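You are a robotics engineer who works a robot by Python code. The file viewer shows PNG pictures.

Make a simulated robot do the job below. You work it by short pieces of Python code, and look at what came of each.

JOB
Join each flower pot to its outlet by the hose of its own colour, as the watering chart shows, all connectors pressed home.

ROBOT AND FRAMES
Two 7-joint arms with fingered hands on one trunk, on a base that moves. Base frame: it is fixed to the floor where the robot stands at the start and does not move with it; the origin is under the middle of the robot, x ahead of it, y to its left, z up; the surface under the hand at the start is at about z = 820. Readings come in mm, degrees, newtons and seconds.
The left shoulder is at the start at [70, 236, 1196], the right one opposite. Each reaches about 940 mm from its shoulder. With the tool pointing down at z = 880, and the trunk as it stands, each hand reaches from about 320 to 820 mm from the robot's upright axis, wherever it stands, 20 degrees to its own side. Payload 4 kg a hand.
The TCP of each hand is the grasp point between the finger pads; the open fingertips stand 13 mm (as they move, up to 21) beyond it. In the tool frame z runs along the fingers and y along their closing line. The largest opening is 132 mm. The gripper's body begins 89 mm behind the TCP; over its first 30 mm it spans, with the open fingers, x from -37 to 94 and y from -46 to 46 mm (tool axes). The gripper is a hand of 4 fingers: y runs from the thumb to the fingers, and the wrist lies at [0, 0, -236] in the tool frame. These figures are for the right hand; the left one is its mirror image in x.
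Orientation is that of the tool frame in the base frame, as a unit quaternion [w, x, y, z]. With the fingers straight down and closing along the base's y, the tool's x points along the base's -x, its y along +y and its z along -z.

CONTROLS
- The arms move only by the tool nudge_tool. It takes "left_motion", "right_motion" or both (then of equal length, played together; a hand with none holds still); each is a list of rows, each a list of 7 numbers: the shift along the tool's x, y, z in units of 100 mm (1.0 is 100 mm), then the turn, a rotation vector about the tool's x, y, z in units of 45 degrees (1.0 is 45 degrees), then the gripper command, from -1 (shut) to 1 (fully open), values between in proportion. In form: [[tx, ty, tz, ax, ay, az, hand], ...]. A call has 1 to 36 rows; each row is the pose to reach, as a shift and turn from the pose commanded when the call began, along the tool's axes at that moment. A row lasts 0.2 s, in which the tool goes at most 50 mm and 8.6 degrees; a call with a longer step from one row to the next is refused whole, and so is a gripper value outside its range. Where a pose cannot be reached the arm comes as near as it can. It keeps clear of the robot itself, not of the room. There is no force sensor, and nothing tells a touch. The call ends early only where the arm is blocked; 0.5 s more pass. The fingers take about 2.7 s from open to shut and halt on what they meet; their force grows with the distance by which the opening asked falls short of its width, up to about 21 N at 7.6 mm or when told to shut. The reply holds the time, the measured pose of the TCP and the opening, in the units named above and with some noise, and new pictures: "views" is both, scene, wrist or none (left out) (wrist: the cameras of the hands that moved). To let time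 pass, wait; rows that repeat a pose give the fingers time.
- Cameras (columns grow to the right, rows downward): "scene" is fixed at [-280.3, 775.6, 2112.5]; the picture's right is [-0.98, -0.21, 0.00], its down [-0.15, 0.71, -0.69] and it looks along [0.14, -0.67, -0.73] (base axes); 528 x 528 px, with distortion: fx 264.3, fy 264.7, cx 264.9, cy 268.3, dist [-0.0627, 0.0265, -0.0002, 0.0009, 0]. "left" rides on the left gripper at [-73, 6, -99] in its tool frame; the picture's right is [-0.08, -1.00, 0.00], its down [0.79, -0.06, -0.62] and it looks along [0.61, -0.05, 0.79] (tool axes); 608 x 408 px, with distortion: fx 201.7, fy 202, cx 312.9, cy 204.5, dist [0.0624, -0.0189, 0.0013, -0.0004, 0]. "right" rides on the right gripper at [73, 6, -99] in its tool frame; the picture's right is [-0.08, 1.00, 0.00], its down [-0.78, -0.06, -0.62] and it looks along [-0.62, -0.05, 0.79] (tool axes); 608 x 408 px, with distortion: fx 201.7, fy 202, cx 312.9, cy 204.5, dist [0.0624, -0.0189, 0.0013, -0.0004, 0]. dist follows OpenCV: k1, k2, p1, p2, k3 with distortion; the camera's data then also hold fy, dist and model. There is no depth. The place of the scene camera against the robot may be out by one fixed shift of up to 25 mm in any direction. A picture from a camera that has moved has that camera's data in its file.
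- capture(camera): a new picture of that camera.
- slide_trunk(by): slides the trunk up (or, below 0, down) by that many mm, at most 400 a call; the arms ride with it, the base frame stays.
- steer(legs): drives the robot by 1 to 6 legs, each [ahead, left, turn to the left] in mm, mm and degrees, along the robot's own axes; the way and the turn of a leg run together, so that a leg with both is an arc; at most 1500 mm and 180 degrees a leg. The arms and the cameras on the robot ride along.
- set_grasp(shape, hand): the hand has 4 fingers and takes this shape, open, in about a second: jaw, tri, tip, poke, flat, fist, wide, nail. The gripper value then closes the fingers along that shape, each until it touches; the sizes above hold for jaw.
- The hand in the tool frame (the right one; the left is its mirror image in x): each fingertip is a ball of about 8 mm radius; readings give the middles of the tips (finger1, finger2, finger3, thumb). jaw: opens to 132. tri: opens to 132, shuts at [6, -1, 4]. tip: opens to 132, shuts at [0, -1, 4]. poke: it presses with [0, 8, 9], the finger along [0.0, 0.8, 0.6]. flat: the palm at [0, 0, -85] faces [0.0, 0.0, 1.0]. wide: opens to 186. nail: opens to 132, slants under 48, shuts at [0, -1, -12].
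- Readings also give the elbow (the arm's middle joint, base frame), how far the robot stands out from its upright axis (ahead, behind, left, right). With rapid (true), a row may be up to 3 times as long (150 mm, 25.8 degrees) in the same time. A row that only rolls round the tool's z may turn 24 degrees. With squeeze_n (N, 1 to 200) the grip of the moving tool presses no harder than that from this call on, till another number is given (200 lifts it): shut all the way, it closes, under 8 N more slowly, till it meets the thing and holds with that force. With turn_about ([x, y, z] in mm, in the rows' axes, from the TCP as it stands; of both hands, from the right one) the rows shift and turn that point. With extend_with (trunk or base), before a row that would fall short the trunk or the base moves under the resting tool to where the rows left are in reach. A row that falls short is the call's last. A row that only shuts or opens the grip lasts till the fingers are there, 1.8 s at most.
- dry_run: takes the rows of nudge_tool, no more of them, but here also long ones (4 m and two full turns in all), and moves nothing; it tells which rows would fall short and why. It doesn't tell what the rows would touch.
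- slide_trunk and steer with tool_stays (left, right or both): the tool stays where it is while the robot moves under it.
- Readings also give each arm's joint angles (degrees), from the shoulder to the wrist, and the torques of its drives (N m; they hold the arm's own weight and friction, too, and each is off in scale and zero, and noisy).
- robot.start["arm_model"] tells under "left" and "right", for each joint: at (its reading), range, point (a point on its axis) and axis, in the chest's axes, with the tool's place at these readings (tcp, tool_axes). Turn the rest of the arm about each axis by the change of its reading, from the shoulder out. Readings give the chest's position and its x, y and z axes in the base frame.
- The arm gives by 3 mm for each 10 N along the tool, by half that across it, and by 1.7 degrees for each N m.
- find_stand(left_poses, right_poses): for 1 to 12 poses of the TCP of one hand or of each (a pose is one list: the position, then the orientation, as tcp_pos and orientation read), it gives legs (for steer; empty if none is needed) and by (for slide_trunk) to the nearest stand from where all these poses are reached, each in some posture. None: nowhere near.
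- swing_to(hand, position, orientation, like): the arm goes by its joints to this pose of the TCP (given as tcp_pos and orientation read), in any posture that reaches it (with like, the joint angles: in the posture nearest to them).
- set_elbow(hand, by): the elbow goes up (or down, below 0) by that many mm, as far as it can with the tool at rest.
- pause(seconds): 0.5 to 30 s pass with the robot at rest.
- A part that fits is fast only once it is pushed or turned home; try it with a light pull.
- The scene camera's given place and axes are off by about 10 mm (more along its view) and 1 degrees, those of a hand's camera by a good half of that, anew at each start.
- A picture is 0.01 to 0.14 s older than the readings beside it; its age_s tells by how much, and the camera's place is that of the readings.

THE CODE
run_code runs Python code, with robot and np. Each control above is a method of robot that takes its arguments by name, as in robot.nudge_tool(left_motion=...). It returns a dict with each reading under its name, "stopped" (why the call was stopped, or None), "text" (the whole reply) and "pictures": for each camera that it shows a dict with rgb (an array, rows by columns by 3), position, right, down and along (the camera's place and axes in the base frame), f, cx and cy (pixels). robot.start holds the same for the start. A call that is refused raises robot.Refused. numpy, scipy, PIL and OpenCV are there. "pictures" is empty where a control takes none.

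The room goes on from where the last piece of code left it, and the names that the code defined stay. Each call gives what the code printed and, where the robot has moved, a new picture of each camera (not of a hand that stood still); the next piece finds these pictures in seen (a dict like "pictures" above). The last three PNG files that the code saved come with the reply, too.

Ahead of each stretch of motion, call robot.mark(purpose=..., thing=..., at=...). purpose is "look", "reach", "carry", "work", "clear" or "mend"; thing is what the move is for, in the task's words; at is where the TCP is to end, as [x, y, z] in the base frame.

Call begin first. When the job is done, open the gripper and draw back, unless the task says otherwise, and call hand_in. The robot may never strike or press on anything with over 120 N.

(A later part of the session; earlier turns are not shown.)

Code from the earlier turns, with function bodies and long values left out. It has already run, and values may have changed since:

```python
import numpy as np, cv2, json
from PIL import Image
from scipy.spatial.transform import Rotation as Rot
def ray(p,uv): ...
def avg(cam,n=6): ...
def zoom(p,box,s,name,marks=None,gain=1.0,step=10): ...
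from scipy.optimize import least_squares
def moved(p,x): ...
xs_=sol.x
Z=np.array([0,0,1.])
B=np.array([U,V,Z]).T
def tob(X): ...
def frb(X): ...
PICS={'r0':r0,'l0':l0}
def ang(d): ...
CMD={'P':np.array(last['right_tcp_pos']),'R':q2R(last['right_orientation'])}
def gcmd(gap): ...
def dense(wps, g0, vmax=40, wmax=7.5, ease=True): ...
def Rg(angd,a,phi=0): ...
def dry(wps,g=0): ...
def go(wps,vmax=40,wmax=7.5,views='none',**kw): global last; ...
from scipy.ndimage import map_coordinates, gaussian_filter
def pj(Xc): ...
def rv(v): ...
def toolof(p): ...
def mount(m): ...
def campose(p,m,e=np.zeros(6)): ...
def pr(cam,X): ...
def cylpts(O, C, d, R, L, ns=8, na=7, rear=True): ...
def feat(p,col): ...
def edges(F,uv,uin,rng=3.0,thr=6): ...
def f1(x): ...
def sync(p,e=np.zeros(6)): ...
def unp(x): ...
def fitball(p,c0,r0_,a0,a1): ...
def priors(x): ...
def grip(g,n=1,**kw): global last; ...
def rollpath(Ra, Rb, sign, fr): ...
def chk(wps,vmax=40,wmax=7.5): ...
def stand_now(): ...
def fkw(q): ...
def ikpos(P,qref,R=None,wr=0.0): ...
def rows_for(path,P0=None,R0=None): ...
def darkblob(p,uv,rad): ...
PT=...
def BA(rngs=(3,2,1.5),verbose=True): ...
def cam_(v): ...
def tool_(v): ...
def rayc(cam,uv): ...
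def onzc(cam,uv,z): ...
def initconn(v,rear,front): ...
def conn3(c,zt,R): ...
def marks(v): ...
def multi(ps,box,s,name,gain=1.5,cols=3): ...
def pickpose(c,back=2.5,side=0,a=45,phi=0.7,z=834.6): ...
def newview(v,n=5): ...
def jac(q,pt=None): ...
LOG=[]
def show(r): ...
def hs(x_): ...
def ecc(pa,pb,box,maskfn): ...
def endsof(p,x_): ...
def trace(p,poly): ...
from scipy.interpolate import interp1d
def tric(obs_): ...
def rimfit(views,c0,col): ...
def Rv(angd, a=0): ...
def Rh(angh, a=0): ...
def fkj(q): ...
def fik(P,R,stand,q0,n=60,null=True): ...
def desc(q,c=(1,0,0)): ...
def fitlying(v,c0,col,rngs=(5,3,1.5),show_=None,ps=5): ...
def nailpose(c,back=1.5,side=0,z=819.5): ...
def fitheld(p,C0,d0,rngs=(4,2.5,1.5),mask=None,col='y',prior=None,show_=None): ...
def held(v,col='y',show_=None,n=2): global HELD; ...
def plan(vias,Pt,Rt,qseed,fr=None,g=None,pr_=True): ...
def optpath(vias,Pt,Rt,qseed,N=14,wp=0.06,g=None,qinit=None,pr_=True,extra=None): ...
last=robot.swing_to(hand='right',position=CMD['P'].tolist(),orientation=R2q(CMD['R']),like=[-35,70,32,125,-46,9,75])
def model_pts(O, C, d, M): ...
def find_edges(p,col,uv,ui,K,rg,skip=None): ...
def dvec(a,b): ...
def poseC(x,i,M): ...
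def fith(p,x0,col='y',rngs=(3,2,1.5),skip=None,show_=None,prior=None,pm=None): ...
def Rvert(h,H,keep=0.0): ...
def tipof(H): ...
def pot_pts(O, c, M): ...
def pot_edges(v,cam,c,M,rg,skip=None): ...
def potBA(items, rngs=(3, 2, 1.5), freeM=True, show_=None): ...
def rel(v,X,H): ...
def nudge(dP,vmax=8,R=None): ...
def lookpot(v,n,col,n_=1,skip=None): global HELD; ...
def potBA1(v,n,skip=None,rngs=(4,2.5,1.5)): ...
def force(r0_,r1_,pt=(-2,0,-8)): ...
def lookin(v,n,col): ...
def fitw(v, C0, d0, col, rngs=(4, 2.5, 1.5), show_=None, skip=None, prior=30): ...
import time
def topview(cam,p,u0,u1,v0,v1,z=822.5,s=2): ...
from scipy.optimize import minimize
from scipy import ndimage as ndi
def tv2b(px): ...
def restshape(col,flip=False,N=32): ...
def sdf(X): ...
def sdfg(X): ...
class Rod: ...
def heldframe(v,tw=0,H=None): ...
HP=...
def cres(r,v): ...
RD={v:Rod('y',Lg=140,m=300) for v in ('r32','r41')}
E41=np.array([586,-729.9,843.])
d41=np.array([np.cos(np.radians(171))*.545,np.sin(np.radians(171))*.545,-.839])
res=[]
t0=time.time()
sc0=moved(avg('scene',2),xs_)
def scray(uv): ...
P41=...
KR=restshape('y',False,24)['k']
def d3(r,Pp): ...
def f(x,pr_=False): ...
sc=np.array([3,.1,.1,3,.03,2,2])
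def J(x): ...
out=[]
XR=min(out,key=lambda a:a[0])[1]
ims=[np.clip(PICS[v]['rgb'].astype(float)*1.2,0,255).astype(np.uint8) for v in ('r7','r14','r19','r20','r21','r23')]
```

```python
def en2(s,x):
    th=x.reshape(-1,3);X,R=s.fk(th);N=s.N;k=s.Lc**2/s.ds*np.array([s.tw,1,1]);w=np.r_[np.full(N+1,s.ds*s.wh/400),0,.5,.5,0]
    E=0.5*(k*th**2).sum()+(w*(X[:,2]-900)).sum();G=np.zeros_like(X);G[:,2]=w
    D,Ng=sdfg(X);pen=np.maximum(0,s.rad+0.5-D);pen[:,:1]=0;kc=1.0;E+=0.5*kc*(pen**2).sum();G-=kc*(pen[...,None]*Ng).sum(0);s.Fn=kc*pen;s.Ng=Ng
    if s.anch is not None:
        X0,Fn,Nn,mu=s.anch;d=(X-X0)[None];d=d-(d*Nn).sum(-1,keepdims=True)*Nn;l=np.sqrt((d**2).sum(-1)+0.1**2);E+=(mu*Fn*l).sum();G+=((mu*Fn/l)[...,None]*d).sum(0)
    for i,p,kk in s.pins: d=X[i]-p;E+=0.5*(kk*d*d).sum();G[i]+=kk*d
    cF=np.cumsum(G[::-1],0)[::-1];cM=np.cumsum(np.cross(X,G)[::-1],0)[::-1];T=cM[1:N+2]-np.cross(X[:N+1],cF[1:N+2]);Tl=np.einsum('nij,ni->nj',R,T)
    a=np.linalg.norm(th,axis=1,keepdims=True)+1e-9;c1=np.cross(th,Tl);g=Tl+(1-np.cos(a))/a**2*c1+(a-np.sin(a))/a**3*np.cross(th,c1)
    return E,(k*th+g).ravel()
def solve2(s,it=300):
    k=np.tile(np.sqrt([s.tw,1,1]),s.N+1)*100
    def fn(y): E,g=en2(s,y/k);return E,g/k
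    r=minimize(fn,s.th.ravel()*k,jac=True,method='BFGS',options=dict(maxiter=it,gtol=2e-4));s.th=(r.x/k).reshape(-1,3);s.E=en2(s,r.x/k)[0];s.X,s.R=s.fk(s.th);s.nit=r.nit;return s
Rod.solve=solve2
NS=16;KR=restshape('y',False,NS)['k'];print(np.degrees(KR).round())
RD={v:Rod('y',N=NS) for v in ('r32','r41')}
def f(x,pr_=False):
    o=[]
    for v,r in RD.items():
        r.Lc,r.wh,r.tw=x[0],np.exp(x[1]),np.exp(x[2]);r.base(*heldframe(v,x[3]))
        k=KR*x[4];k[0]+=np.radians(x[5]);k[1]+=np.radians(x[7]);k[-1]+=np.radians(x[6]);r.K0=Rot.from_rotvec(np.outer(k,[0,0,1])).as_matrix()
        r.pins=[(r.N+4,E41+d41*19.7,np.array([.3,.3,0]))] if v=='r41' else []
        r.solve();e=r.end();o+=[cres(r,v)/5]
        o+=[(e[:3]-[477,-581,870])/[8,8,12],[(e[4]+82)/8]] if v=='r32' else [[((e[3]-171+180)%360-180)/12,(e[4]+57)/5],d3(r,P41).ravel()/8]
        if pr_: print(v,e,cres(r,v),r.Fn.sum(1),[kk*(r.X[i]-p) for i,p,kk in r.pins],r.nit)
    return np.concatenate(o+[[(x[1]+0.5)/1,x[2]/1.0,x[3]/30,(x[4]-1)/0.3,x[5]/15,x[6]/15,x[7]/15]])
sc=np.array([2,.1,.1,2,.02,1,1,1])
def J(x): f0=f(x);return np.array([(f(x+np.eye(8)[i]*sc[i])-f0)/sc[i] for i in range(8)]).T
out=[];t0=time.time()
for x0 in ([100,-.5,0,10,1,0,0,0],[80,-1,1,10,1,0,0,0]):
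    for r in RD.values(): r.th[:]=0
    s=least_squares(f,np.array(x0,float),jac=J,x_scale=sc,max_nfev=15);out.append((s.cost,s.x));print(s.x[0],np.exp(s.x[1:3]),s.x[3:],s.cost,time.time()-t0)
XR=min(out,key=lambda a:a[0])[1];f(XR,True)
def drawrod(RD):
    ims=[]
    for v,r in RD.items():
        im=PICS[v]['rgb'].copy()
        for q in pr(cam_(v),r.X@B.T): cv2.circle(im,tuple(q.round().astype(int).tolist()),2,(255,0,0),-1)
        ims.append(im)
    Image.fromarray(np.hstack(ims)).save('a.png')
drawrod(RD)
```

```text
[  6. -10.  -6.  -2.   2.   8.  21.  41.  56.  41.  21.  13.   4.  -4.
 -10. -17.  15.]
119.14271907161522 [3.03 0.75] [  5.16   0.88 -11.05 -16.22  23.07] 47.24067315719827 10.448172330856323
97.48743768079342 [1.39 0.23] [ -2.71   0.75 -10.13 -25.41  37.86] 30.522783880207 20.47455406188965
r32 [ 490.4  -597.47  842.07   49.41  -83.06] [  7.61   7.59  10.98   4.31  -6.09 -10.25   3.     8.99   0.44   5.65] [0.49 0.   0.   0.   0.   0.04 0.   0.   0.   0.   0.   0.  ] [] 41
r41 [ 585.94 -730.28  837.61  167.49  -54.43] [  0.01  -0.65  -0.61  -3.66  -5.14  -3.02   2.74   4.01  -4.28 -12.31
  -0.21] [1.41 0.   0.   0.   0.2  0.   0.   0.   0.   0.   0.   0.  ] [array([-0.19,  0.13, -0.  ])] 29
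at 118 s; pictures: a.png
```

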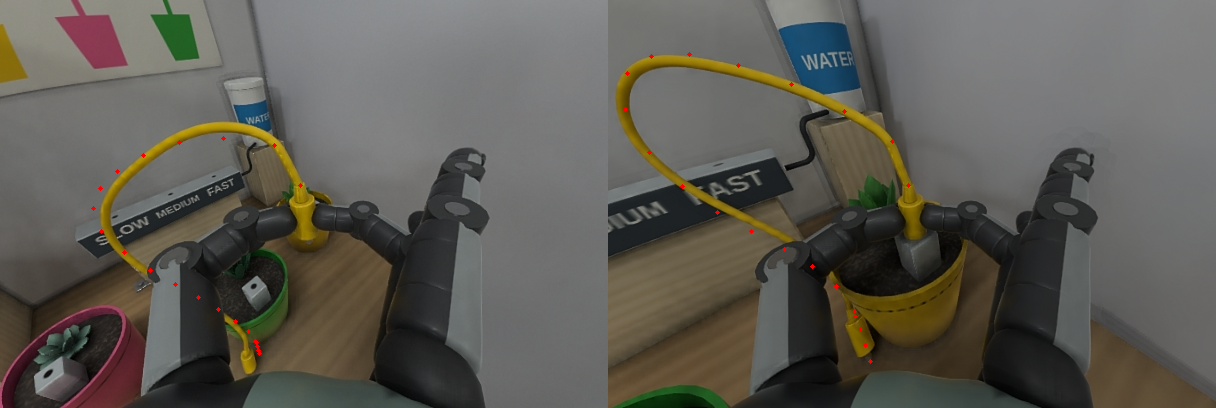

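```python
def mkrod(col,flip=False,x=None,kink=1.0):
    x=XR if x is None else x;r=Rod(col,flip,N=NS);r.Lc,r.wh,r.tw=x[0],np.exp(x[1]),np.exp(x[2]);k=restshape(col,flip,NS)['k'];sg=np.sign(k.sum());k=k*x[4]
    k[0]+=sg*np.radians(x[5])*kink;k[1]+=sg*np.radians(x[7])*kink;k[-1]+=sg*np.radians(x[6])*kink;r.K0=Rot.from_rotvec(np.outer(k,[0,0,1])).as_matrix();return r
import copy
def walk(r,tgt,n=8):
    p0=r.X[-1].copy()
    for f_ in np.linspace(0,1,n+1)[1:]:
        r.pins=[(r.N+4,p0+(np.r_[tgt,820]-p0)*f_,np.array([.3,.3,0]))];r.solve()
    F=r.pins[0][2]*(r.X[-1]-r.pins[0][1]);return np.linalg.norm(F)/max(r.Fn[0].sum(),1e-3)
for x_ in (XR,out[0][1]):
  f(x_)
  for path in ([(520,-725),(480,-725),(440,-730),(400,-730)],[(520,-725),(470,-700),(430,-660),(420,-600)],[(620,-690),(650,-650),(660,-600),(660,-550)]):
    r=copy.deepcopy(RD['r41'])
    for t in path:
        mu=walk(r,t,4);i=r.X[:,2].argmax();print(t,'mu %.2f'%mu,'N',r.Fn.sum(1)[[0,4,5]].round(2),'end',r.end().round(),'top',r.X[i].round(),'mid',r.X[8].round(),r.X[12].round())
    print()
```

```text
(520, -725) mu 0.05 N [1.15 0.   0.  ] end [ 536. -727.  833.  173.  -34.] top [ 636. -713. 1011.] mid [ 675. -664.  977.] [ 627. -691.  900.]
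(480, -725) mu 0.06 N [1.07 0.   0.  ] end [ 497. -725.  832. -180.  -29.] top [ 603. -717. 1006.] mid [ 638. -640.  964.] [ 587. -676.  892.]
(440, -730) mu 0.30 N [0.97 0.   0.16] end [ 459. -730.  831. -179.  -26.] top [ 585. -734.  998.] mid [ 614. -638.  940.] [ 557. -682.  878.]
(400, -730) mu 0.61 N [0.89 0.   0.4 ] end [ 419. -730.  831. -179.  -26.] top [ 573. -755.  992.] mid [ 597. -647.  913.] [ 529. -693.  864.]

(520, -725) mu 0.05 N [1.15 0.   0.  ] end [ 536. -727.  833.  173.  -34.] top [ 636. -713. 1011.] mid [ 675. -664.  977.] [ 627. -691.  900.]
(470, -700) mu 0.08 N [1.06 0.   0.  ] end [ 487. -703.  831.  172.  -28.] top [ 602. -717. 1006.] mid [ 636. -638.  966.] [ 582. -668.  893.]
(430, -660) mu 0.54 N [0.96 0.   0.49] end [ 448. -669.  830.  152.  -23.] top [ 589. -735.  996.] mid [ 629. -647.  931.] [ 558. -672.  872.]
(420, -600) mu 0.70 N [1.04 0.   1.14] end [ 431. -618.  829.  124.  -20.] top [ 575. -755.  991.] mid [ 612. -658.  906.] [ 531. -673.  858.]

(620, -690) mu 0.12 N [1.33 0.   0.  ] end [ 625. -702.  836.  114.  -45.] top [ 681. -758. 1035.] mid [ 724. -743. 1016.] [ 691. -733.  928.]
(650, -650) mu 0.09 N [1.24 0.   0.  ] end [ 651. -665.  834.   93.  -37.] top [ 684. -760. 1031.] mid [ 727. -747. 1012.] [ 698. -723.  924.]
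(660, -600) mu 0.10 N [1.15 0.   0.  ] end [ 658. -617.  832.   84.  -30.] top [ 679. -737. 1025.] mid [ 719. -718. 1006.] [ 692. -686.  918.]
(660, -550) mu 0.23 N [1.06 0.   0.  ] end [ 656. -568.  830.   78.  -25.] top [ 663. -708. 1021.] mid [ 699. -679. 1003.] [ 677. -644.  915.]

(520, -725) mu 0.13 N [1.34 0.   0.  ] end [ 533. -724.  836. -176.  -46.] top [ 622. -731. 1011.] mid [ 685. -672.  975.] [ 627. -696.  905.]
(480, -725) mu 0.18 N [1.16 0.   0.  ] end [ 496. -723.  834. -171.  -39.] top [ 608. -717. 1004.] mid [ 653. -649.  957.] [ 593. -685.  893.]
(440, -730) mu 0.46 N [1.03 0.   0.05] end [ 457. -726.  833. -167.  -34.] top [ 581. -731.  999.] mid [ 614. -635.  944.] [ 556. -681.  884.]
(400, -730) mu 1.20 N [0.85 0.   0.44] end [ 421. -727.  831. -170.  -27.] top [ 571. -752.  992.] mid [ 597. -644.  915.] [ 530. -692.  868.]

(520, -725) mu 0.13 N [1.34 0.   0.  ] end [ 533. -724.  836. -176.  -46.] top [ 622. -731. 1011.] mid [ 685. -672.  975.] [ 627. -696.  905.]
(470, -700) mu 0.25 N [1.14 0.   0.  ] end [ 486. -701.  834.  179.  -38.] top [ 607. -716. 1003.] mid [ 652. -648.  957.] [ 588. -677.  892.]
(430, -660) mu 0.95 N [0.95 0.   0.5 ] end [ 449. -667.  831.  163.  -28.] top [ 589. -732.  996.] mid [ 634. -647.  931.] [ 561. -672.  875.]
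(420, -600) mu 1.77 N [0.94 0.   1.72] end [ 437. -617.  830.  138.  -22.] top [ 577. -752.  990.] mid [ 621. -660.  903.] [ 538. -673.  859.]

(620, -690) mu 0.20 N [1.62 0.   0.  ] end [ 624. -699.  838.  118.  -58.] top [ 687. -770. 1033.] mid [ 729. -756. 1014.] [ 686. -735.  932.]
(650, -650) mu 0.18 N [1.41 0.   0.  ] end [ 650. -664.  835.   95.  -45.] top [ 668. -783. 1019.] mid [ 735. -776.  995.] [ 696. -735.  918.]
(660, -600) mu 0.33 N [1.16 0.   0.  ] end [ 659. -617.  833.   88.  -35.] top [ 646. -771. 1007.] mid [ 734. -760.  971.] [ 694. -707.  901.]
(660, -550) mu 0.82 N [0.95 0.   0.  ] end [ 657. -570.  831.   83.  -28.] top [ 620. -763.  999.] mid [ 723. -735.  947.] [ 682. -672.  886.]
at 118 s; pictures: none, as the robot has not moved
```

```python
def simpath(r,node,path,mu=0.6,step=12,pr_=True):
    for t in path:
        p0=r.X[node].copy();n=max(1,int(np.linalg.norm(np.array(t)-p0)/step))
        for f_ in np.linspace(0,1,n+1)[1:]:
            r.pins=[(node,p0+(np.array(t)-p0)*f_,np.array([.5,.5,.5]))];r.fric(mu,2,80)
        if pr_: print(t,'end',r.end().round(),'pin',r.X[-1].round(),'N',r.Fn.sum(1)[[0,4,5]].round(2),'top',r.X[r.X[:,2].argmax()].round(),'n4',r.X[4].round())
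    return r
def release(r,node,mu=0.6,n=25):
    for i in range(n): r.pins=[(node,r.X[node].copy(),np.full(3,0.03))];r.fric(mu,1,80)
    r.pins=[];r.fric(mu,2);print('released: end',r.end().round(),'pin',r.X[-1].round(),'N',r.Fn.sum(1)[[0,4,5]].round(2))
t0=time.time()
for x_ in (XR,out[0][1]):
    f(x_);r=copy.deepcopy(RD['r41']);print(r.X[[9,10,11]].round())
    simpath(r,10,[(660,-685,1030),(560,-700,1045),(465,-722,1045),(465,-722,1010),(510,-705,980)]);release(r,10);print(time.time()-t0)
st=(np.array(last['chest position']),last['robot x, y, heading'][2]);q=np.array(last['right_joint angles'])
for P_,h,a in [((510,-745,965),-38,5),((600,-620,1030),-55,25),((680,-681,969),-58,28),((660,-685,1030),-55,28),((465,-722,1045),-30,35),((510,-705,980),-25,40),((450,-730,900),-10,55),((485,-730,833),0,57)]:
    q,e,mg,Jp=fik(frb(P_),Rh(h,a),st,q);print(desc(q),round(e,1),round(mg))
```

```text
[[ 692. -676.  989.]
 [ 684. -679.  965.]
 [ 672. -688.  945.]]
(660, -685, 1030) end [ 645. -702.  860.   43.  -73.] pin [ 649. -698.  841.] N [0. 0. 0.] top [ 636. -707. 1084.] n4 [ 594. -754. 1049.]
(560, -700, 1045) end [ 563. -729.  879.  114.  -74.] pin [ 561. -724.  860.] N [0.   0.03 0.  ] top [ 572. -720. 1103.] n4 [ 576. -776. 1059.]
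(465, -722, 1045) end [ 482. -736.  876.  159.  -73.] pin [ 476. -734.  857.] N [0. 0. 0.] top [ 497. -733. 1098.] n4 [ 547. -764. 1055.]
(465, -722, 1010) end [ 497. -743.  845.  179.  -76.] pin [ 492. -743.  826.] N [0. 0. 0.] top [ 507. -728. 1072.] n4 [ 542. -753. 1048.]
(510, -705, 980) end [ 523. -755.  837.  161.  -55.] pin [ 512. -751.  821.] N [1.79 0.   0.  ] top [ 533. -699. 1054.] n4 [ 557. -741. 1043.]
released: end [ 529. -749.  833. -172.  -34.] pin [ 512. -751.  822.] N [1.12 0.   0.  ]
3.852985382080078
[[ 692. -678.  991.]
 [ 682. -683.  968.]
 [ 668. -691.  949.]]
(660, -685, 1030) end [ 635. -712.  862.   48.  -83.] pin [ 637. -710.  842.] N [0. 0. 0.] top [ 640. -706. 1084.] n4 [ 597. -754. 1049.]
(560, -700, 1045) end [ 557. -737.  881.   50.  -82.] pin [ 559. -735.  861.] N [0.   0.09 0.  ] top [ 541. -716. 1101.] n4 [ 546. -772. 1057.]
(465, -722, 1045) end [ 498. -737.  878.   76.  -79.] pin [ 499. -733.  858.] N [0. 0. 0.] top [ 464. -762. 1089.] n4 [ 518. -787. 1047.]
(465, -722, 1010) end [ 508. -754.  850.   51.  -82.] pin [ 510. -751.  830.] N [0. 0. 0.] top [ 453. -748. 1064.] n4 [ 513. -781. 1042.]
(510, -705, 980) end [ 543. -784.  842.  -27.  -80.] pin [ 546. -785.  822.] N [0.88 0.   0.  ] top [ 493. -718. 1050.] n4 [ 524. -756. 1041.]
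released: end [ 545. -773.  837. -103.  -49.] pin [ 542. -786.  822.] N [1.36 0.96 0.  ]
7.300570487976074
[-12.   2.  60. 109. -13. -17. 104.] tcp [ 509. -745.  963.] z az -38 el -5 pin az 143 el -85 elbow [  73. -349.  930.] j5 [ 260. -557.  969.] j6 [ 324. -600.  984.] 0.0 25
[ 20.  -2.  28. 116.  65. -45.  41.] tcp [ 599. -620. 1028.] z az -55 el -25 pin az 125 el -65 elbow [ 264. -275.  954.] j5 [ 473. -366. 1119.] j6 [ 477. -444. 1128.] 0.0 19
[ 23.  11.  25.  89.  55. -45.  68.] tcp [ 679. -681.  966.] z az -58 el -28 pin az 122 el -62 elbow [ 291. -352.  972.] j5 [ 548. -431. 1059.] j6 [ 569. -504. 1078.] 0.0 29
[ 26.  10.  29.  98.  59. -51.  52.] tcp [ 659. -685. 1027.] z az -55 el -28 pin az 125 el -62 elbow [ 306. -344.  980.] j5 [ 533. -438. 1120.] j6 [ 540. -514. 1139.] 0.0 25
[ 34.   6.  75. 124.  34. -97.  12.] tcp [ 464. -722. 1043.] z az -30 el -35 pin az 150 el -55 elbow [ 329. -331.  994.] j5 [ 334. -559. 1160.] j6 [ 297. -625. 1179.] 0.0 18
[ 36.   3.  74. 116.  39. -91.   4.] tcp [ 509. -705.  978.] z az -25 el -40 pin az 155 el -50 elbow [ 335. -309.  997.] j5 [ 377. -557. 1125.] j6 [ 345. -628. 1130.] 0.0 24
[  28.   12.   82.  103.   22. -104.    4.] tcp [ 449. -730.  898.] z az -10 el -55 pin az 170 el -35 elbow [ 297. -369.  979.] j5 [ 335. -632. 1074.] j6 [ 316. -706. 1092.] 0.0 11
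[ 30.  14.  83.  88.  26. -97. -10.] tcp [ 484. -730.  831.] z az 0 el -57 pin az 180 el -33 elbow [ 309. -381.  989.] j5 [ 372. -653. 1029.] j6 [ 355. -730. 1029.] 0.0 18
at 118 s; pictures: none, as the robot has not moved
```

```python
def handpts(gap=9):
    o=(gap-9)/2;S=[]
    def chain(pts,rs):
        for (a,ra),(b,rb) in zip(zip(pts,rs),list(zip(pts,rs))[1:]):
            for t in np.linspace(0,1,4): S.append([*(np.array(a)*(1-t)+np.array(b)*t),ra*(1-t)+rb*t])
    chain([(0,-14-o,-13),(0,-36-o,-20),(0,-52-o*.6,-45),(0,-36,-105)],[8,10,13,14])
    chain([(0,11+o,-12),(0,33+o,-18),(0,48+o*.6,-42),(0,30,-100)],[8,9,11,12])
    for x in (23,-23):
        chain([(x,100,-10),(x,84,-25),(x,64,-46),(x,30,-100)],[8,9,11,12]);S.append([x,82,3,8])
    for z in (-105,-130,-160,-190):
        for x in (-20,20):
            for y in (-26,0,26): S.append([x,y,z,20])
    S+=[[-42,0,-140,18],[60,6,-105,18],[76,6,-105,18],[0,0,-236,45],[0,0,-275,45]]
    return np.array(S,float)
PLANT={'p':(622,-450,935,26),'y':(612,-782,942,26),'g':(556,-625,948,27)}
NAMES=['bench','rwall','bwall','ppot','ypot','gpot','bar','tankstand','bins','psock','ysock','gsock','pplant','yplant','gplant','tank','shelf']
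def clear(P,R,gap=9,hoses=(),top=3):
    S=handpts(gap);X=tob(P+S[:,:3]@R.T);D=list(sdf(X))+[np.linalg.norm(X-c[:3],axis=1)-c[3] for c in PLANT.values()]+[np.hypot(X[:,0]-795,X[:,1]+832)-38]
    q=np.abs(X-[729,-89,1216.5])-[109,356,11.5];D.append(np.linalg.norm(np.maximum(q,0),axis=1)+np.minimum(q.max(1),0))
    nm=list(NAMES)
    for i,h in enumerate(hoses): D.append(np.linalg.norm(X[:,None]-h[None],axis=2).min(1)-3);nm.append('hose%d'%i)
    D=np.array(D)-S[:,3];m=D.min(1);return [(nm[i],int(round(m[i])),S[D[i].argmin(),:3].round().astype(int).tolist()) for i in np.argsort(m)[:top]]
def densify(Pp,n=60): Pp=np.array(Pp,float);s=np.r_[0,np.cumsum(np.linalg.norm(np.diff(Pp,axis=0),axis=1))];return interp1d(s,Pp,axis=0,kind='quadratic')(np.linspace(0,s[-1],n))
UP=densify([(567,-783,950),(570,-781,975),*P41[:5]]);
R0=CMD['R'];P0=CMD['P']
Pa=np.array(last['right_tcp_pos']);print('cmd-meas',tob(P0-Pa))
wps=[(P0-Z*5,R0,-1),(P0-Z*5,R0,gcmd(32))]
w2=[(P0-Z*3-R0[:,2]*25,R0,gcmd(32)),(frb((532,-752,975)),Rh(-40,5),gcmd(34)),(frb((545,-705,1025)),Rh(-47,16),gcmd(36)),(frb((600,-640,1035)),Rh(-55,25),gcmd(36)),(frb((645,-628,1012)),Rh(-58,28),gcmd(36))]
for P,R,g in w2+[(frb((662,-655,990)),Rh(-58,28),0),(frb((682,-686,965)),Rh(-58,28),0)]: print(tob(P).round(),clear(P,R,36,[UP]))
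chk(wps+w2,30,6)
```

```text
cmd-meas [-1.45 -0.17  6.66]
[ 551. -777.  943.] [('gpot', 11, [-20, -26, -105]), ('rwall', 22, [-23, 100, -10]), ('ysock', 23, [0, -28, -13])]
[ 532. -752.  975.] [('gplant', 24, [0, -60, -45]), ('gsock', 39, [-20, -26, -105]), ('gpot', 42, [-20, -26, -105])]
[ 545. -705. 1025.] [('gplant', 50, [0, -57, -37]), ('hose0', 77, [0, -28, -13]), ('gsock', 91, [-20, -26, -105])]
[ 600. -640. 1035.] [('gplant', 55, [-23, 82, 3]), ('hose0', 84, [23, 82, 3]), ('gsock', 92, [-23, 82, 3])]
[ 645. -628. 1012.] [('gplant', 23, [-23, 84, -25]), ('hose0', 54, [23, 82, 3]), ('bar', 67, [0, -50, -20])]
[ 662. -655.  990.] [('gplant', 16, [-23, 64, -46]), ('hose0', 27, [23, 82, 3]), ('bar', 39, [0, -50, -20])]
[ 682. -686.  965.] [('bar', 8, [0, -50, -20]), ('hose0', 19, [23, 100, -10]), ('gplant', 21, [-23, 41, -82])]
10 rows: every row is in reach
at 118 s; pictures: scene
```

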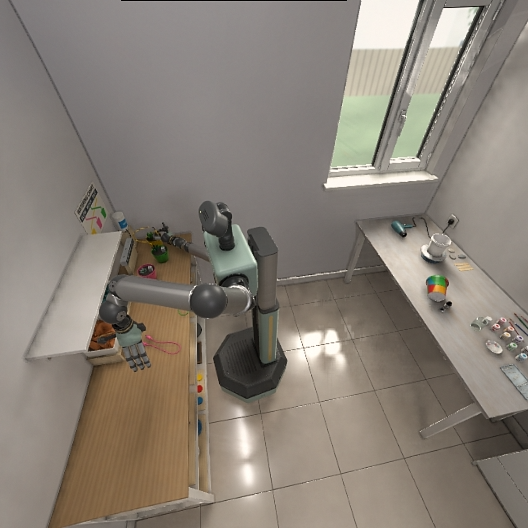

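```python
robot.mark(purpose='clear',thing='yellow connector in the yellow pot',at=frb((532,-752,975)).round().tolist())
go([(P0-Z*5,R0,-1)],vmax=10)
grip(gcmd(32))
go(w2[:2],vmax=22,wmax=5)
p=newview('r42',2)
zoom(p,(0,0,608,408),2,'a.png',gain=1.3,step=20)
```

```text
stop None t 118.5 tcp [ 570.6 -791.8  941.3] gap 8.6 q [-7.4, 13.7, 51.9, 86.2, -2.4, 2.6, 107.0] tau [6.02, 15.54, 1.99, 9.47, -0.23, 1.19, -0.08] elb [ 118. -405.  939.] chest z 1273.0
  err [-0.28  0.7  -1.36] [ 0.14 -0.26 -0.11]
stop None t 120.1 tcp [ 571.9 -791.   940.1] gap 33.1 q [-7.3, 13.8, 51.8, 86.0, -2.5, 2.5, 107.0] tau [4.37, 13.96, 2.94, 8.73, 0.27, 0.9, -0.09] elb [ 118. -405.  939.] chest z 1271.8
[[23.2, 101.0, -11.1], [0.0, 24.1, -11.2], [-23.1, 101.3, -10.9], [-0.2, -26.2, -13.0]]
stop None t 121.4 tcp [ 532.4 -749.9  974.7] gap 34.4 q [-14.8, 8.5, 52.2, 107.3, -2.2, -19.1, 107.7] tau [2.8, 11.87, 3.36, 7.86, 0.32, 0.97, -0.18] elb [  67. -383.  939.] chest z 1271.8
  err [ 0.4   2.13 -0.3 ] [ 0.1  -0.16  0.07]
at 121 s; pictures: scene, right, a.png
```

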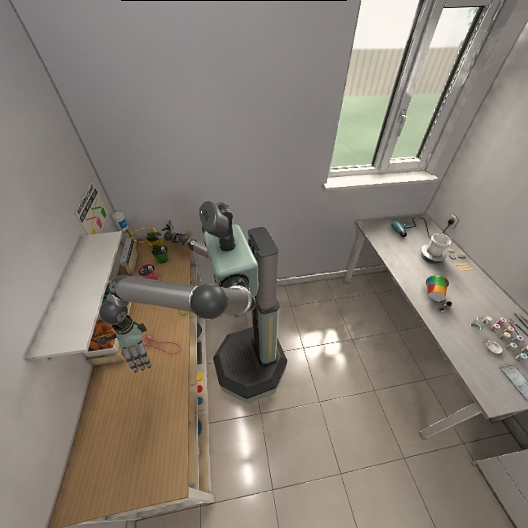

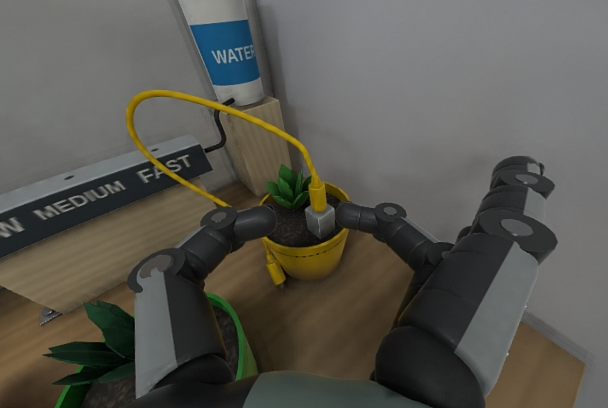

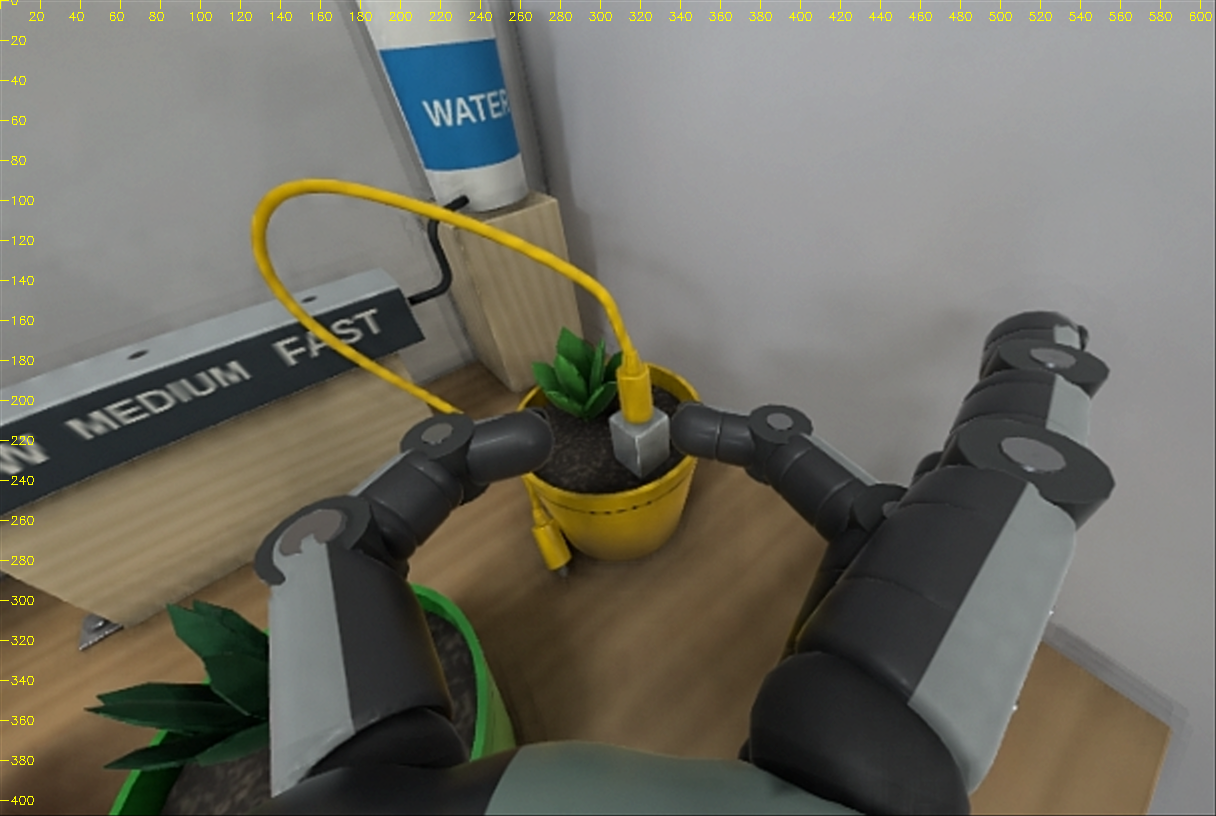

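```python
robot.mark(purpose='reach',thing='yellow hose',at=frb((676,-690,960)).round().tolist())
w=[(frb((552,-702,1022)),Rh(-47,16),gcmd(32)),(frb((600,-645,1032)),Rh(-55,25),gcmd(30)),(frb((642,-636,1005)),Rh(-58,28),gcmd(28))]
print(clear(*w[-1][:2],28,[UP]))
go(w,vmax=30,wmax=6)
p=newview('r43',3)
zoom(p,(0,0,608,408),2,'a.png',gain=1.3,step=20)
```

```text
[('gplant', 18, [-23, 77, -32]), ('hose0', 51, [23, 82, 3]), ('bar', 66, [0, -46, -20])]
stop None t 123.4 tcp [ 641.6 -634.5 1006. ] gap 28.3 q [20.9, 9.0, 19.7, 103.0, 70.3, -48.4, 52.6] tau [13.56, 8.14, 0.02, 7.15, -1.32, 0.48, -0.03] elb [ 277. -335.  963.] chest z 1270.7
  err [-0.38  1.55  1.  ] [ 0.02 -0.13  0.34]
at 123 s; pictures: scene, right, a.png
```

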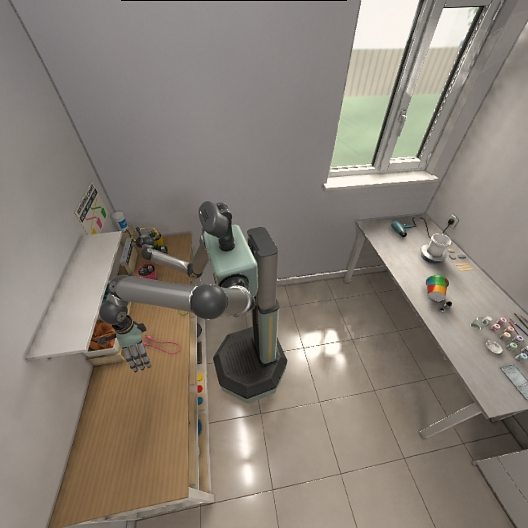

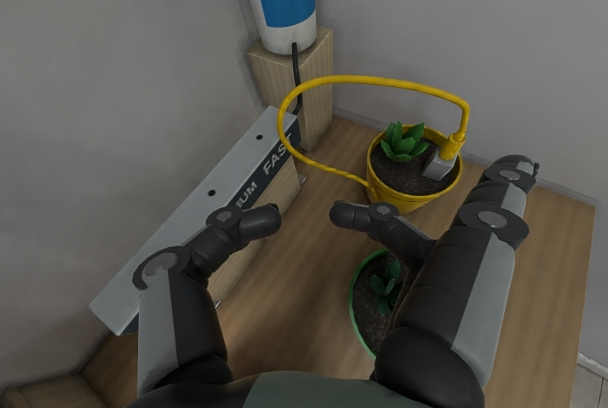

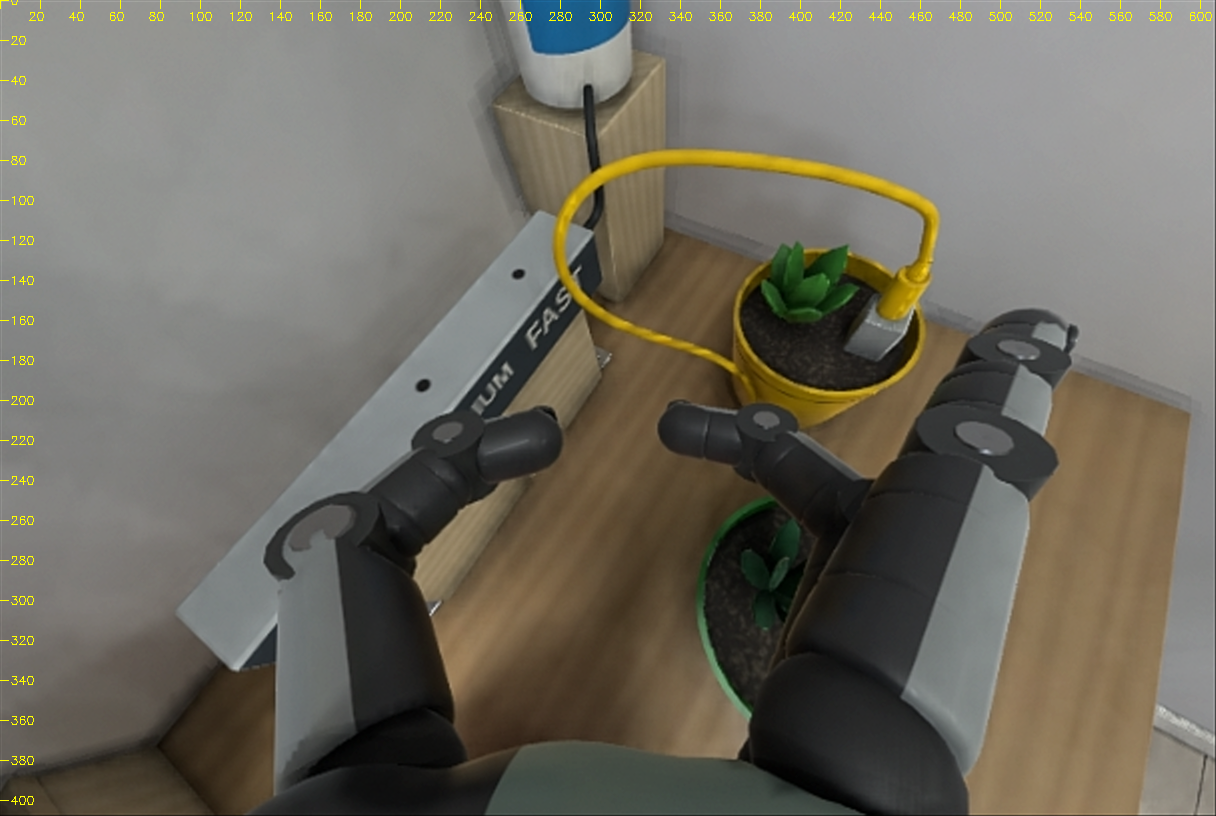

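```python
def hosecurve(v,pts,col,n=80,rg=6):
    p=PICS[v];F=feat(p,col);c=densify(pts,n)
    for it in range(2):
        t=np.gradient(c,axis=0);t/=np.linalg.norm(t,axis=1,keepdims=True);nn=np.c_[-t[:,1],t[:,0]];ts=np.arange(-rg,rg+.01,.25)
        Q=c[:,None]+nn[:,None]*ts[None,:,None];g=map_coordinates(F,[Q[...,1],Q[...,0]],order=1);lo=np.percentile(g,25,axis=1,keepdims=True);hi=g.max(1,keepdims=True)
        w=np.clip((g-lo)/(hi-lo+1e-6)-0.3,0,0.3)+1e-9;c=c+nn*((w*ts).sum(1)/w.sum(1))[:,None];c=ndi.gaussian_filter1d(c,1,axis=0,mode='nearest')
    return c
def match(va,ca,vb,cb,zr=(820,1200)):
    A_,B_=cam_(va),cam_(vb);db=np.array([rayc(B_,q)[1] for q in cb]);bl=B_[0]-A_[0];out=[]
    for k,q in enumerate(ca):
        d=rayc(A_,q)[1];n=np.cross(bl,d);n/=np.linalg.norm(n);s=db@n
        for i in np.where(s[:-1]*s[1:]<0)[0]:
            f_=s[i]/(s[i]-s[i+1]);X=tob(tric([(va,q),(vb,cb[i]*(1-f_)+cb[i+1]*f_)])[0])
            sl=abs(s[i]-s[i+1])/np.linalg.norm(db[i+1]-db[i])
            if zr[0]<X[2]<zr[1]: out.append([k,i+f_,*X,sl])
    return np.array(out)
c43=hosecurve('r43',[(464,125),(462,104),(430,89),(380,80),(335,79),(297,90),(280,115),(286,144),(310,162),(340,171),(365,182)],'y')
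c42=hosecurve('r42',[(312,170),(298,145),(260,122),(210,103),(165,93),(137,101),(130,122),(145,150),(175,178),(205,194),(226,204)],'y')
M=match('r43',c43,'r42',c42);M=M[np.abs(M[:,0]-M[:,1])<13];print(M[::2].round(1))
for n,a,b in (('fast',(259,137),(154,149.5)),('med',(211.5,192.5),(69,177.5))):
    ua,ub=darkblob(PICS['r43'],a,5),darkblob(PICS['r42'],b,7);X,e=tric([('r43',ua),('r42',ub)]);print(n,tob(X),e,tob(onzc(cam_('r43'),ua,959)),tob(PT[n]))
```

```text
[[   0.     1.   569.4 -783.7  971.2    0.7]
 [   2.     3.1  572.2 -783.2  977.9    0.7]
 [   4.     5.9  577.1 -781.6  985.8    0.5]
 [   6.     9.2  583.7 -776.6  992.8    0.2]
 [   8.    12.1  590.4 -771.4  997.9    0.1]
 [  10.    15.1  597.2 -766.  1002.5    0.1]
 [  12.    19.5  603.9 -756.7 1009.5    0. ]
 [  23.    18.9  642.6 -773.2  994.8    0. ]
 [  24.    17.4  648.2 -780.8  988.7    0. ]
 [  25.    16.3  653.9 -787.3  983.4    0.1]
 [  26.    15.4  660.  -793.8  977.9    0.1]
 [  27.    14.4  666.8 -801.2  971.6    0.1]
 [  28.    30.1  651.7 -742.3 1014.5    0.1]
 [  30.    32.3  656.7 -737.4 1016.8    0.1]
 [  32.    34.2  661.8 -733.  1018.4    0.2]
 [  34.    36.1  666.8 -728.7 1019.8    0.2]
 [  36.    38.   671.6 -724.2 1021.     0.3]
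 [  38.    39.6  676.4 -719.7 1021.6    0.4]
 [  40.    41.1  681.1 -715.3 1021.5    0.6]
 [  42.    42.5  685.6 -711.1 1020.7    0.7]
 [  44.    43.7  689.7 -706.8 1019.2    0.8]
 [  46.    45.1  693.2 -702.3 1016.9    0.9]
 [  48.    46.4  696.3 -697.9 1013.4    1. ]
 [  50.    47.8  698.6 -693.7 1008.9    1. ]
 [  52.    49.3  699.8 -690.1 1003.5    1. ]
 [  54.    51.2  699.9 -687.1  997.1    0.9]
 [  56.    53.4  698.9 -685.2  989.5    0.8]
 [  58.    55.7  696.6 -684.8  981.5    0.7]
 [  60.    58.1  693.1 -685.6  973.7    0.5]
 [  62.    60.7  688.5 -687.7  965.8    0.4]
 [  64.    63.6  683.4 -691.1  957.5    0.3]
 [  66.    66.5  677.6 -695.3  949.8    0.2]
 [  68.    69.5  671.4 -700.5  941.6    0.2]
 [  70.    72.3  664.5 -706.   934.2    0.2]
 [  72.    75.2  657.4 -712.1  925.9    0.2]]
fast [ 739.59 -690.3   958.95] [1.2, 1.2] [ 740.46 -691.54  959.  ] [ 741.95 -689.19  959.58]
med [ 740.84 -616.77  958.77] [0.2, 0.2] [ 740.51 -616.59  959.  ] [ 741.46 -614.21  959.76]
at 123 s; pictures: none, as the robot has not moved
```

```python
LOW=M[M[:,0]>=50][:,2:5];UP=densify([(567,-783,950),(570,-783,973),(584,-776,993),(604,-757,1009),(630,-748,1013),(657,-737,1017),(681,-715,1021),(696,-698,1013)])
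for a,b in [((398,122),(283,165)),((423,123),(302,171)),((381,143),(267,183)),((428,143),(311,184))]: print('yplant',tob(tric([('r43',a),('r42',b)])[0]).round(),tric([('r43',a),('r42',b)])[1])
for a in [(394,260),(372,275),(378,312)]:
    for b in [(84,302),(97,301),(43,355),(52,384)]:
        X,e=tric([('r43',a),('r42',b)])
        if e[0]<2.5: print('gplant',a,b,tob(X).round(),e)
def Rhr(h,a,r): return Rh(h,a)@Rot.from_euler('z',r,degrees=True).as_matrix()
res=[]
for i in range(4,len(LOW)-3,2):
    X=LOW[i];t=frb(LOW[i-2]-LOW[i+2]);t/=np.linalg.norm(t)
    for h in (-65,-58,-50,-42):
        for a in (15,25,35):
            for r in (-30,-20,-10,0):
                R=Rhr(h,a,r);P=frb(X)-R@[0,-1.3,-9];mis=np.degrees(np.arccos(t@R[:,0]))
                if mis<35: c=clear(P,R,24,[UP]);res.append((c[0][1],round(mis),X.round().tolist(),h,a,r,c))
res.sort(key=lambda a:-a[0]+a[1]*0.15)
for r in res[:12]: print(r)
```

```text
yplant [ 623. -787.  946.] [0.2, 0.2]
yplant [ 599. -795.  946.] [0.5, 0.5]
yplant [ 630. -767.  930.] [0.1, 0.1]
yplant [ 585. -792.  934.] [4.4, 4.4]
gplant (372, 275) (84, 302) [ 581. -625.  950.] [1.3, 1.3]
gplant (372, 275) (97, 301) [ 581. -627.  945.] [0.0, 0.0]
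gplant (378, 312) (43, 355) [ 566. -605.  945.] [0.9, 0.9]
(9, 13, [699.0, -685.0, 990.0], -65, 15, -20, [('bar', 9, [0, -56, -45]), ('hose0', 9, [23, 82, 3]), ('yplant', 38, [-23, 82, 3])])
(6, 12, [697.0, -685.0, 981.0], -42, 25, -20, [('hose0', 6, [23, 77, -32]), ('bar', 8, [0, -44, -20]), ('gplant', 19, [-42, 0, -140])])
(6, 15, [700.0, -687.0, 997.0], -65, 15, -10, [('hose0', 6, [23, 82, 3]), ('bar', 24, [0, -44, -20]), ('yplant', 34, [-23, 82, 3])])
(8, 31, [693.0, -686.0, 974.0], -65, 15, 0, [('bar', 8, [0, -44, -20]), ('hose0', 12, [23, 82, 3]), ('yplant', 23, [-23, 82, 3])])
(7, 26, [697.0, -685.0, 981.0], -65, 25, 0, [('hose0', 7, [23, 82, 3]), ('bar', 17, [0, -29, -15]), ('yplant', 29, [-23, 82, 3])])
(5, 13, [697.0, -685.0, 981.0], -50, 25, -20, [('bar', 5, [0, -44, -20]), ('hose0', 7, [-23, 95, -15]), ('yplant', 24, [-23, 82, 3])])
(6, 20, [700.0, -687.0, 997.0], -50, 15, -10, [('hose0', 6, [0, 18, -12]), ('bar', 24, [0, -44, -20]), ('yplant', 25, [-23, 100, -10])])
(6, 20, [697.0, -685.0, 981.0], -65, 15, 0, [('hose0', 6, [23, 82, 3]), ('bar', 15, [0, -44, -20]), ('yplant', 26, [-23, 82, 3])])
(6, 21, [700.0, -687.0, 997.0], -50, 25, -10, [('hose0', 6, [0, 18, -12]), ('yplant', 26, [-23, 100, -10]), ('bar', 26, [0, -44, -20])])
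(4, 8, [699.0, -685.0, 990.0], -42, 15, -10, [('hose0', 4, [23, 84, -25]), ('gplant', 11, [-42, 0, -140]), ('yplant', 16, [-23, 100, -10])])
(7, 29, [693.0, -686.0, 974.0], -58, 15, 0, [('hose0', 7, [23, 100, -10]), ('bar', 8, [0, -44, -20]), ('yplant', 16, [-23, 82, 3])])
(3, 5, [697.0, -685.0, 981.0], -50, 15, -20, [('bar', 3, [0, -44, -20]), ('hose0', 4, [23, 82, 3]), ('gplant', 16, [-42, 0, -140])])
at 123 s; pictures: none, as the robot has not moved
```

```python
PLANT={'p':(622,-450,920,28),'y':(613,-782,922,28),'g':(560,-625,925,30)}
for i in (8,10,12,14,16,18):
    X=LOW[i];t=frb(LOW[i-2]-LOW[i+2]);t/=np.linalg.norm(t);res=[]
    for h in (-72,-65,-58,-50,-42):
        for a in (15,25,35):
            for r in (-30,-20,-10,0):
                R=Rhr(h,a,r);P=frb(X)-R@[0,-1.3,-9];mis=np.degrees(np.arccos(t@R[:,0]))
                if mis<40: c=clear(P,R,22,[UP]);res.append((c[0][1],round(mis),X.round().tolist(),h,a,r,c))
    res.sort(key=lambda a:-a[0]+a[1]*0.15)
    for r in res[:3]: print(r)
    print()
```

```text
(14, 22, [697.0, -685.0, 981.0], -72, 15, 0, [('hose0', 14, [23, 82, 3]), ('bar', 15, [0, -42, -20]), ('yplant', 39, [-23, 82, 3])])
(14, 28, [697.0, -685.0, 981.0], -72, 25, 0, [('hose0', 14, [23, 82, 3]), ('bar', 17, [0, -28, -15]), ('yplant', 42, [-23, 82, 3])])
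(14, 35, [697.0, -685.0, 981.0], -72, 35, 0, [('hose0', 14, [23, 82, 3]), ('bar', 18, [0, -28, -15]), ('shelf', 33, [0, 0, -275])])

(9, 36, [693.0, -686.0, 974.0], -65, 25, 0, [('bar', 9, [0, -35, -18]), ('hose0', 13, [23, 100, -10]), ('yplant', 30, [-23, 82, 3])])
(8, 31, [693.0, -686.0, 974.0], -65, 15, 0, [('bar', 8, [0, -42, -20]), ('hose0', 12, [23, 82, 3]), ('yplant', 26, [-23, 82, 3])])
(9, 38, [693.0, -686.0, 974.0], -72, 25, 0, [('bar', 9, [0, -35, -18]), ('hose0', 19, [23, 82, 3]), ('ypot', 37, [-23, 82, 3])])

(1, 8, [689.0, -688.0, 966.0], -50, 15, -30, [('hose0', 1, [23, 82, 3]), ('gplant', 6, [-42, 0, -140]), ('bar', 7, [0, -42, -20])])
(2, 16, [689.0, -688.0, 966.0], -50, 25, -30, [('hose0', 2, [23, 84, -25]), ('bar', 9, [0, -42, -20]), ('gplant', 25, [-42, 0, -140])])
(1, 11, [689.0, -688.0, 966.0], -42, 25, -30, [('hose0', 1, [23, 77, -32]), ('bar', 14, [0, -42, -20]), ('gplant', 18, [-42, 0, -140])])

(3, 31, [683.0, -691.0, 958.0], -50, 15, -10, [('yplant', 3, [-23, 82, 3]), ('hose0', 3, [23, 95, -15]), ('gplant', 4, [-42, 0, -140])])
(3, 35, [683.0, -691.0, 958.0], -50, 25, -10, [('yplant', 3, [-23, 82, 3]), ('hose0', 3, [23, 84, -25]), ('bar', 7, [0, -42, -20])])
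(1, 33, [683.0, -691.0, 958.0], -58, 15, -10, [('bar', 1, [0, -56, -45]), ('hose0', 3, [23, 100, -10]), ('yplant', 9, [-23, 82, 3])])

(1, 32, [678.0, -695.0, 950.0], -65, 15, -20, [('hose0', 1, [23, 100, -10]), ('bar', 3, [0, -56, -45]), ('gplant', 13, [-20, 26, -105])])
(1, 38, [678.0, -695.0, 950.0], -58, 15, -10, [('yplant', 1, [-23, 82, 3]), ('gplant', 3, [-20, 26, -130]), ('bar', 7, [0, -56, -45])])
(-1, 29, [678.0, -695.0, 950.0], -72, 15, -30, [('hose0', -1, [23, 82, 3]), ('bar', 0, [0, -56, -45]), ('gplant', 24, [-20, 26, -105])])

(4, 32, [671.0, -700.0, 942.0], -72, 15, -30, [('hose0', 4, [23, 100, -10]), ('bar', 7, [0, -56, -45]), ('gplant', 13, [-20, 26, -105])])
(3, 35, [671.0, -700.0, 942.0], -65, 15, -20, [('gplant', 3, [-20, 26, -105]), ('hose0', 4, [23, 100, -10]), ('yplant', 7, [-23, 82, 3])])
(2, 38, [671.0, -700.0, 942.0], -72, 15, -20, [('bar', 2, [0, -56, -45]), ('gplant', 11, [-20, 26, -105]), ('hose0', 12, [23, 100, -10])])
at 123 s; pictures: none, as the robot has not moved
```

```python
XH=LOW[8];RH_=Rh(-66,23);PH=frb(XH)-RH_@[0,-1.3,-10]
w=[(PH-RH_[:,2]*35+Z*2,RH_,gcmd(25)),(PH-RH_[:,2]*12,RH_,gcmd(24)),(PH,RH_,gcmd(24))]
for P,R,g in w: print(tob(P).round(),clear(P,R,24,[UP]))
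q=np.array(last['right_joint angles']);print(desc(fik(PH,RH_,st,q)[0]))
r=chk(w,15,4)
if 'every row is in reach' in r['text']:
    go(w,vmax=16,wmax=4);p=newview('r44',2);zoom(p,(200,100,440,280),5,'a.png',gain=1.3,marks=pr(cam_('r44'),LOW@B.T))
```

```text
[ 686. -664.  993.] [('hose0', 31, [23, 82, 3]), ('bar', 32, [0, -44, -20]), ('gplant', 40, [-23, 71, -39])]
[ 695. -684.  982.] [('hose0', 13, [23, 82, 3]), ('bar', 21, [0, -36, -18]), ('yplant', 44, [-23, 82, 3])]
[ 699. -694.  978.] [('hose0', 8, [23, 82, 3]), ('bar', 16, [0, -29, -15]), ('yplant', 34, [-23, 82, 3])]
[ 33.   7.  29.  78.  56. -28.  65.] tcp [ 697. -692.  975.] z az -66 el -23 pin az 114 el -67 elbow [ 335. -318.  997.] j5 [ 591. -416. 1064.] j6 [ 609. -493. 1067.]
6 rows: every row is in reach
stop None t 125.1 tcp [ 699.  -691.2  973.2] gap 23.8 q [29.0, 12.3, 21.8, 78.4, 59.6, -34.2, 71.9] tau [15.95, 8.99, -0.67, 7.95, -0.86, 0.71, -0.15] elb [ 320. -351.  993.] chest z 1270.7
  err [-0.19  2.5  -4.36] [ 0.37 -0.24  0.29]
at 125 s; pictures: scene, right, a.png
```

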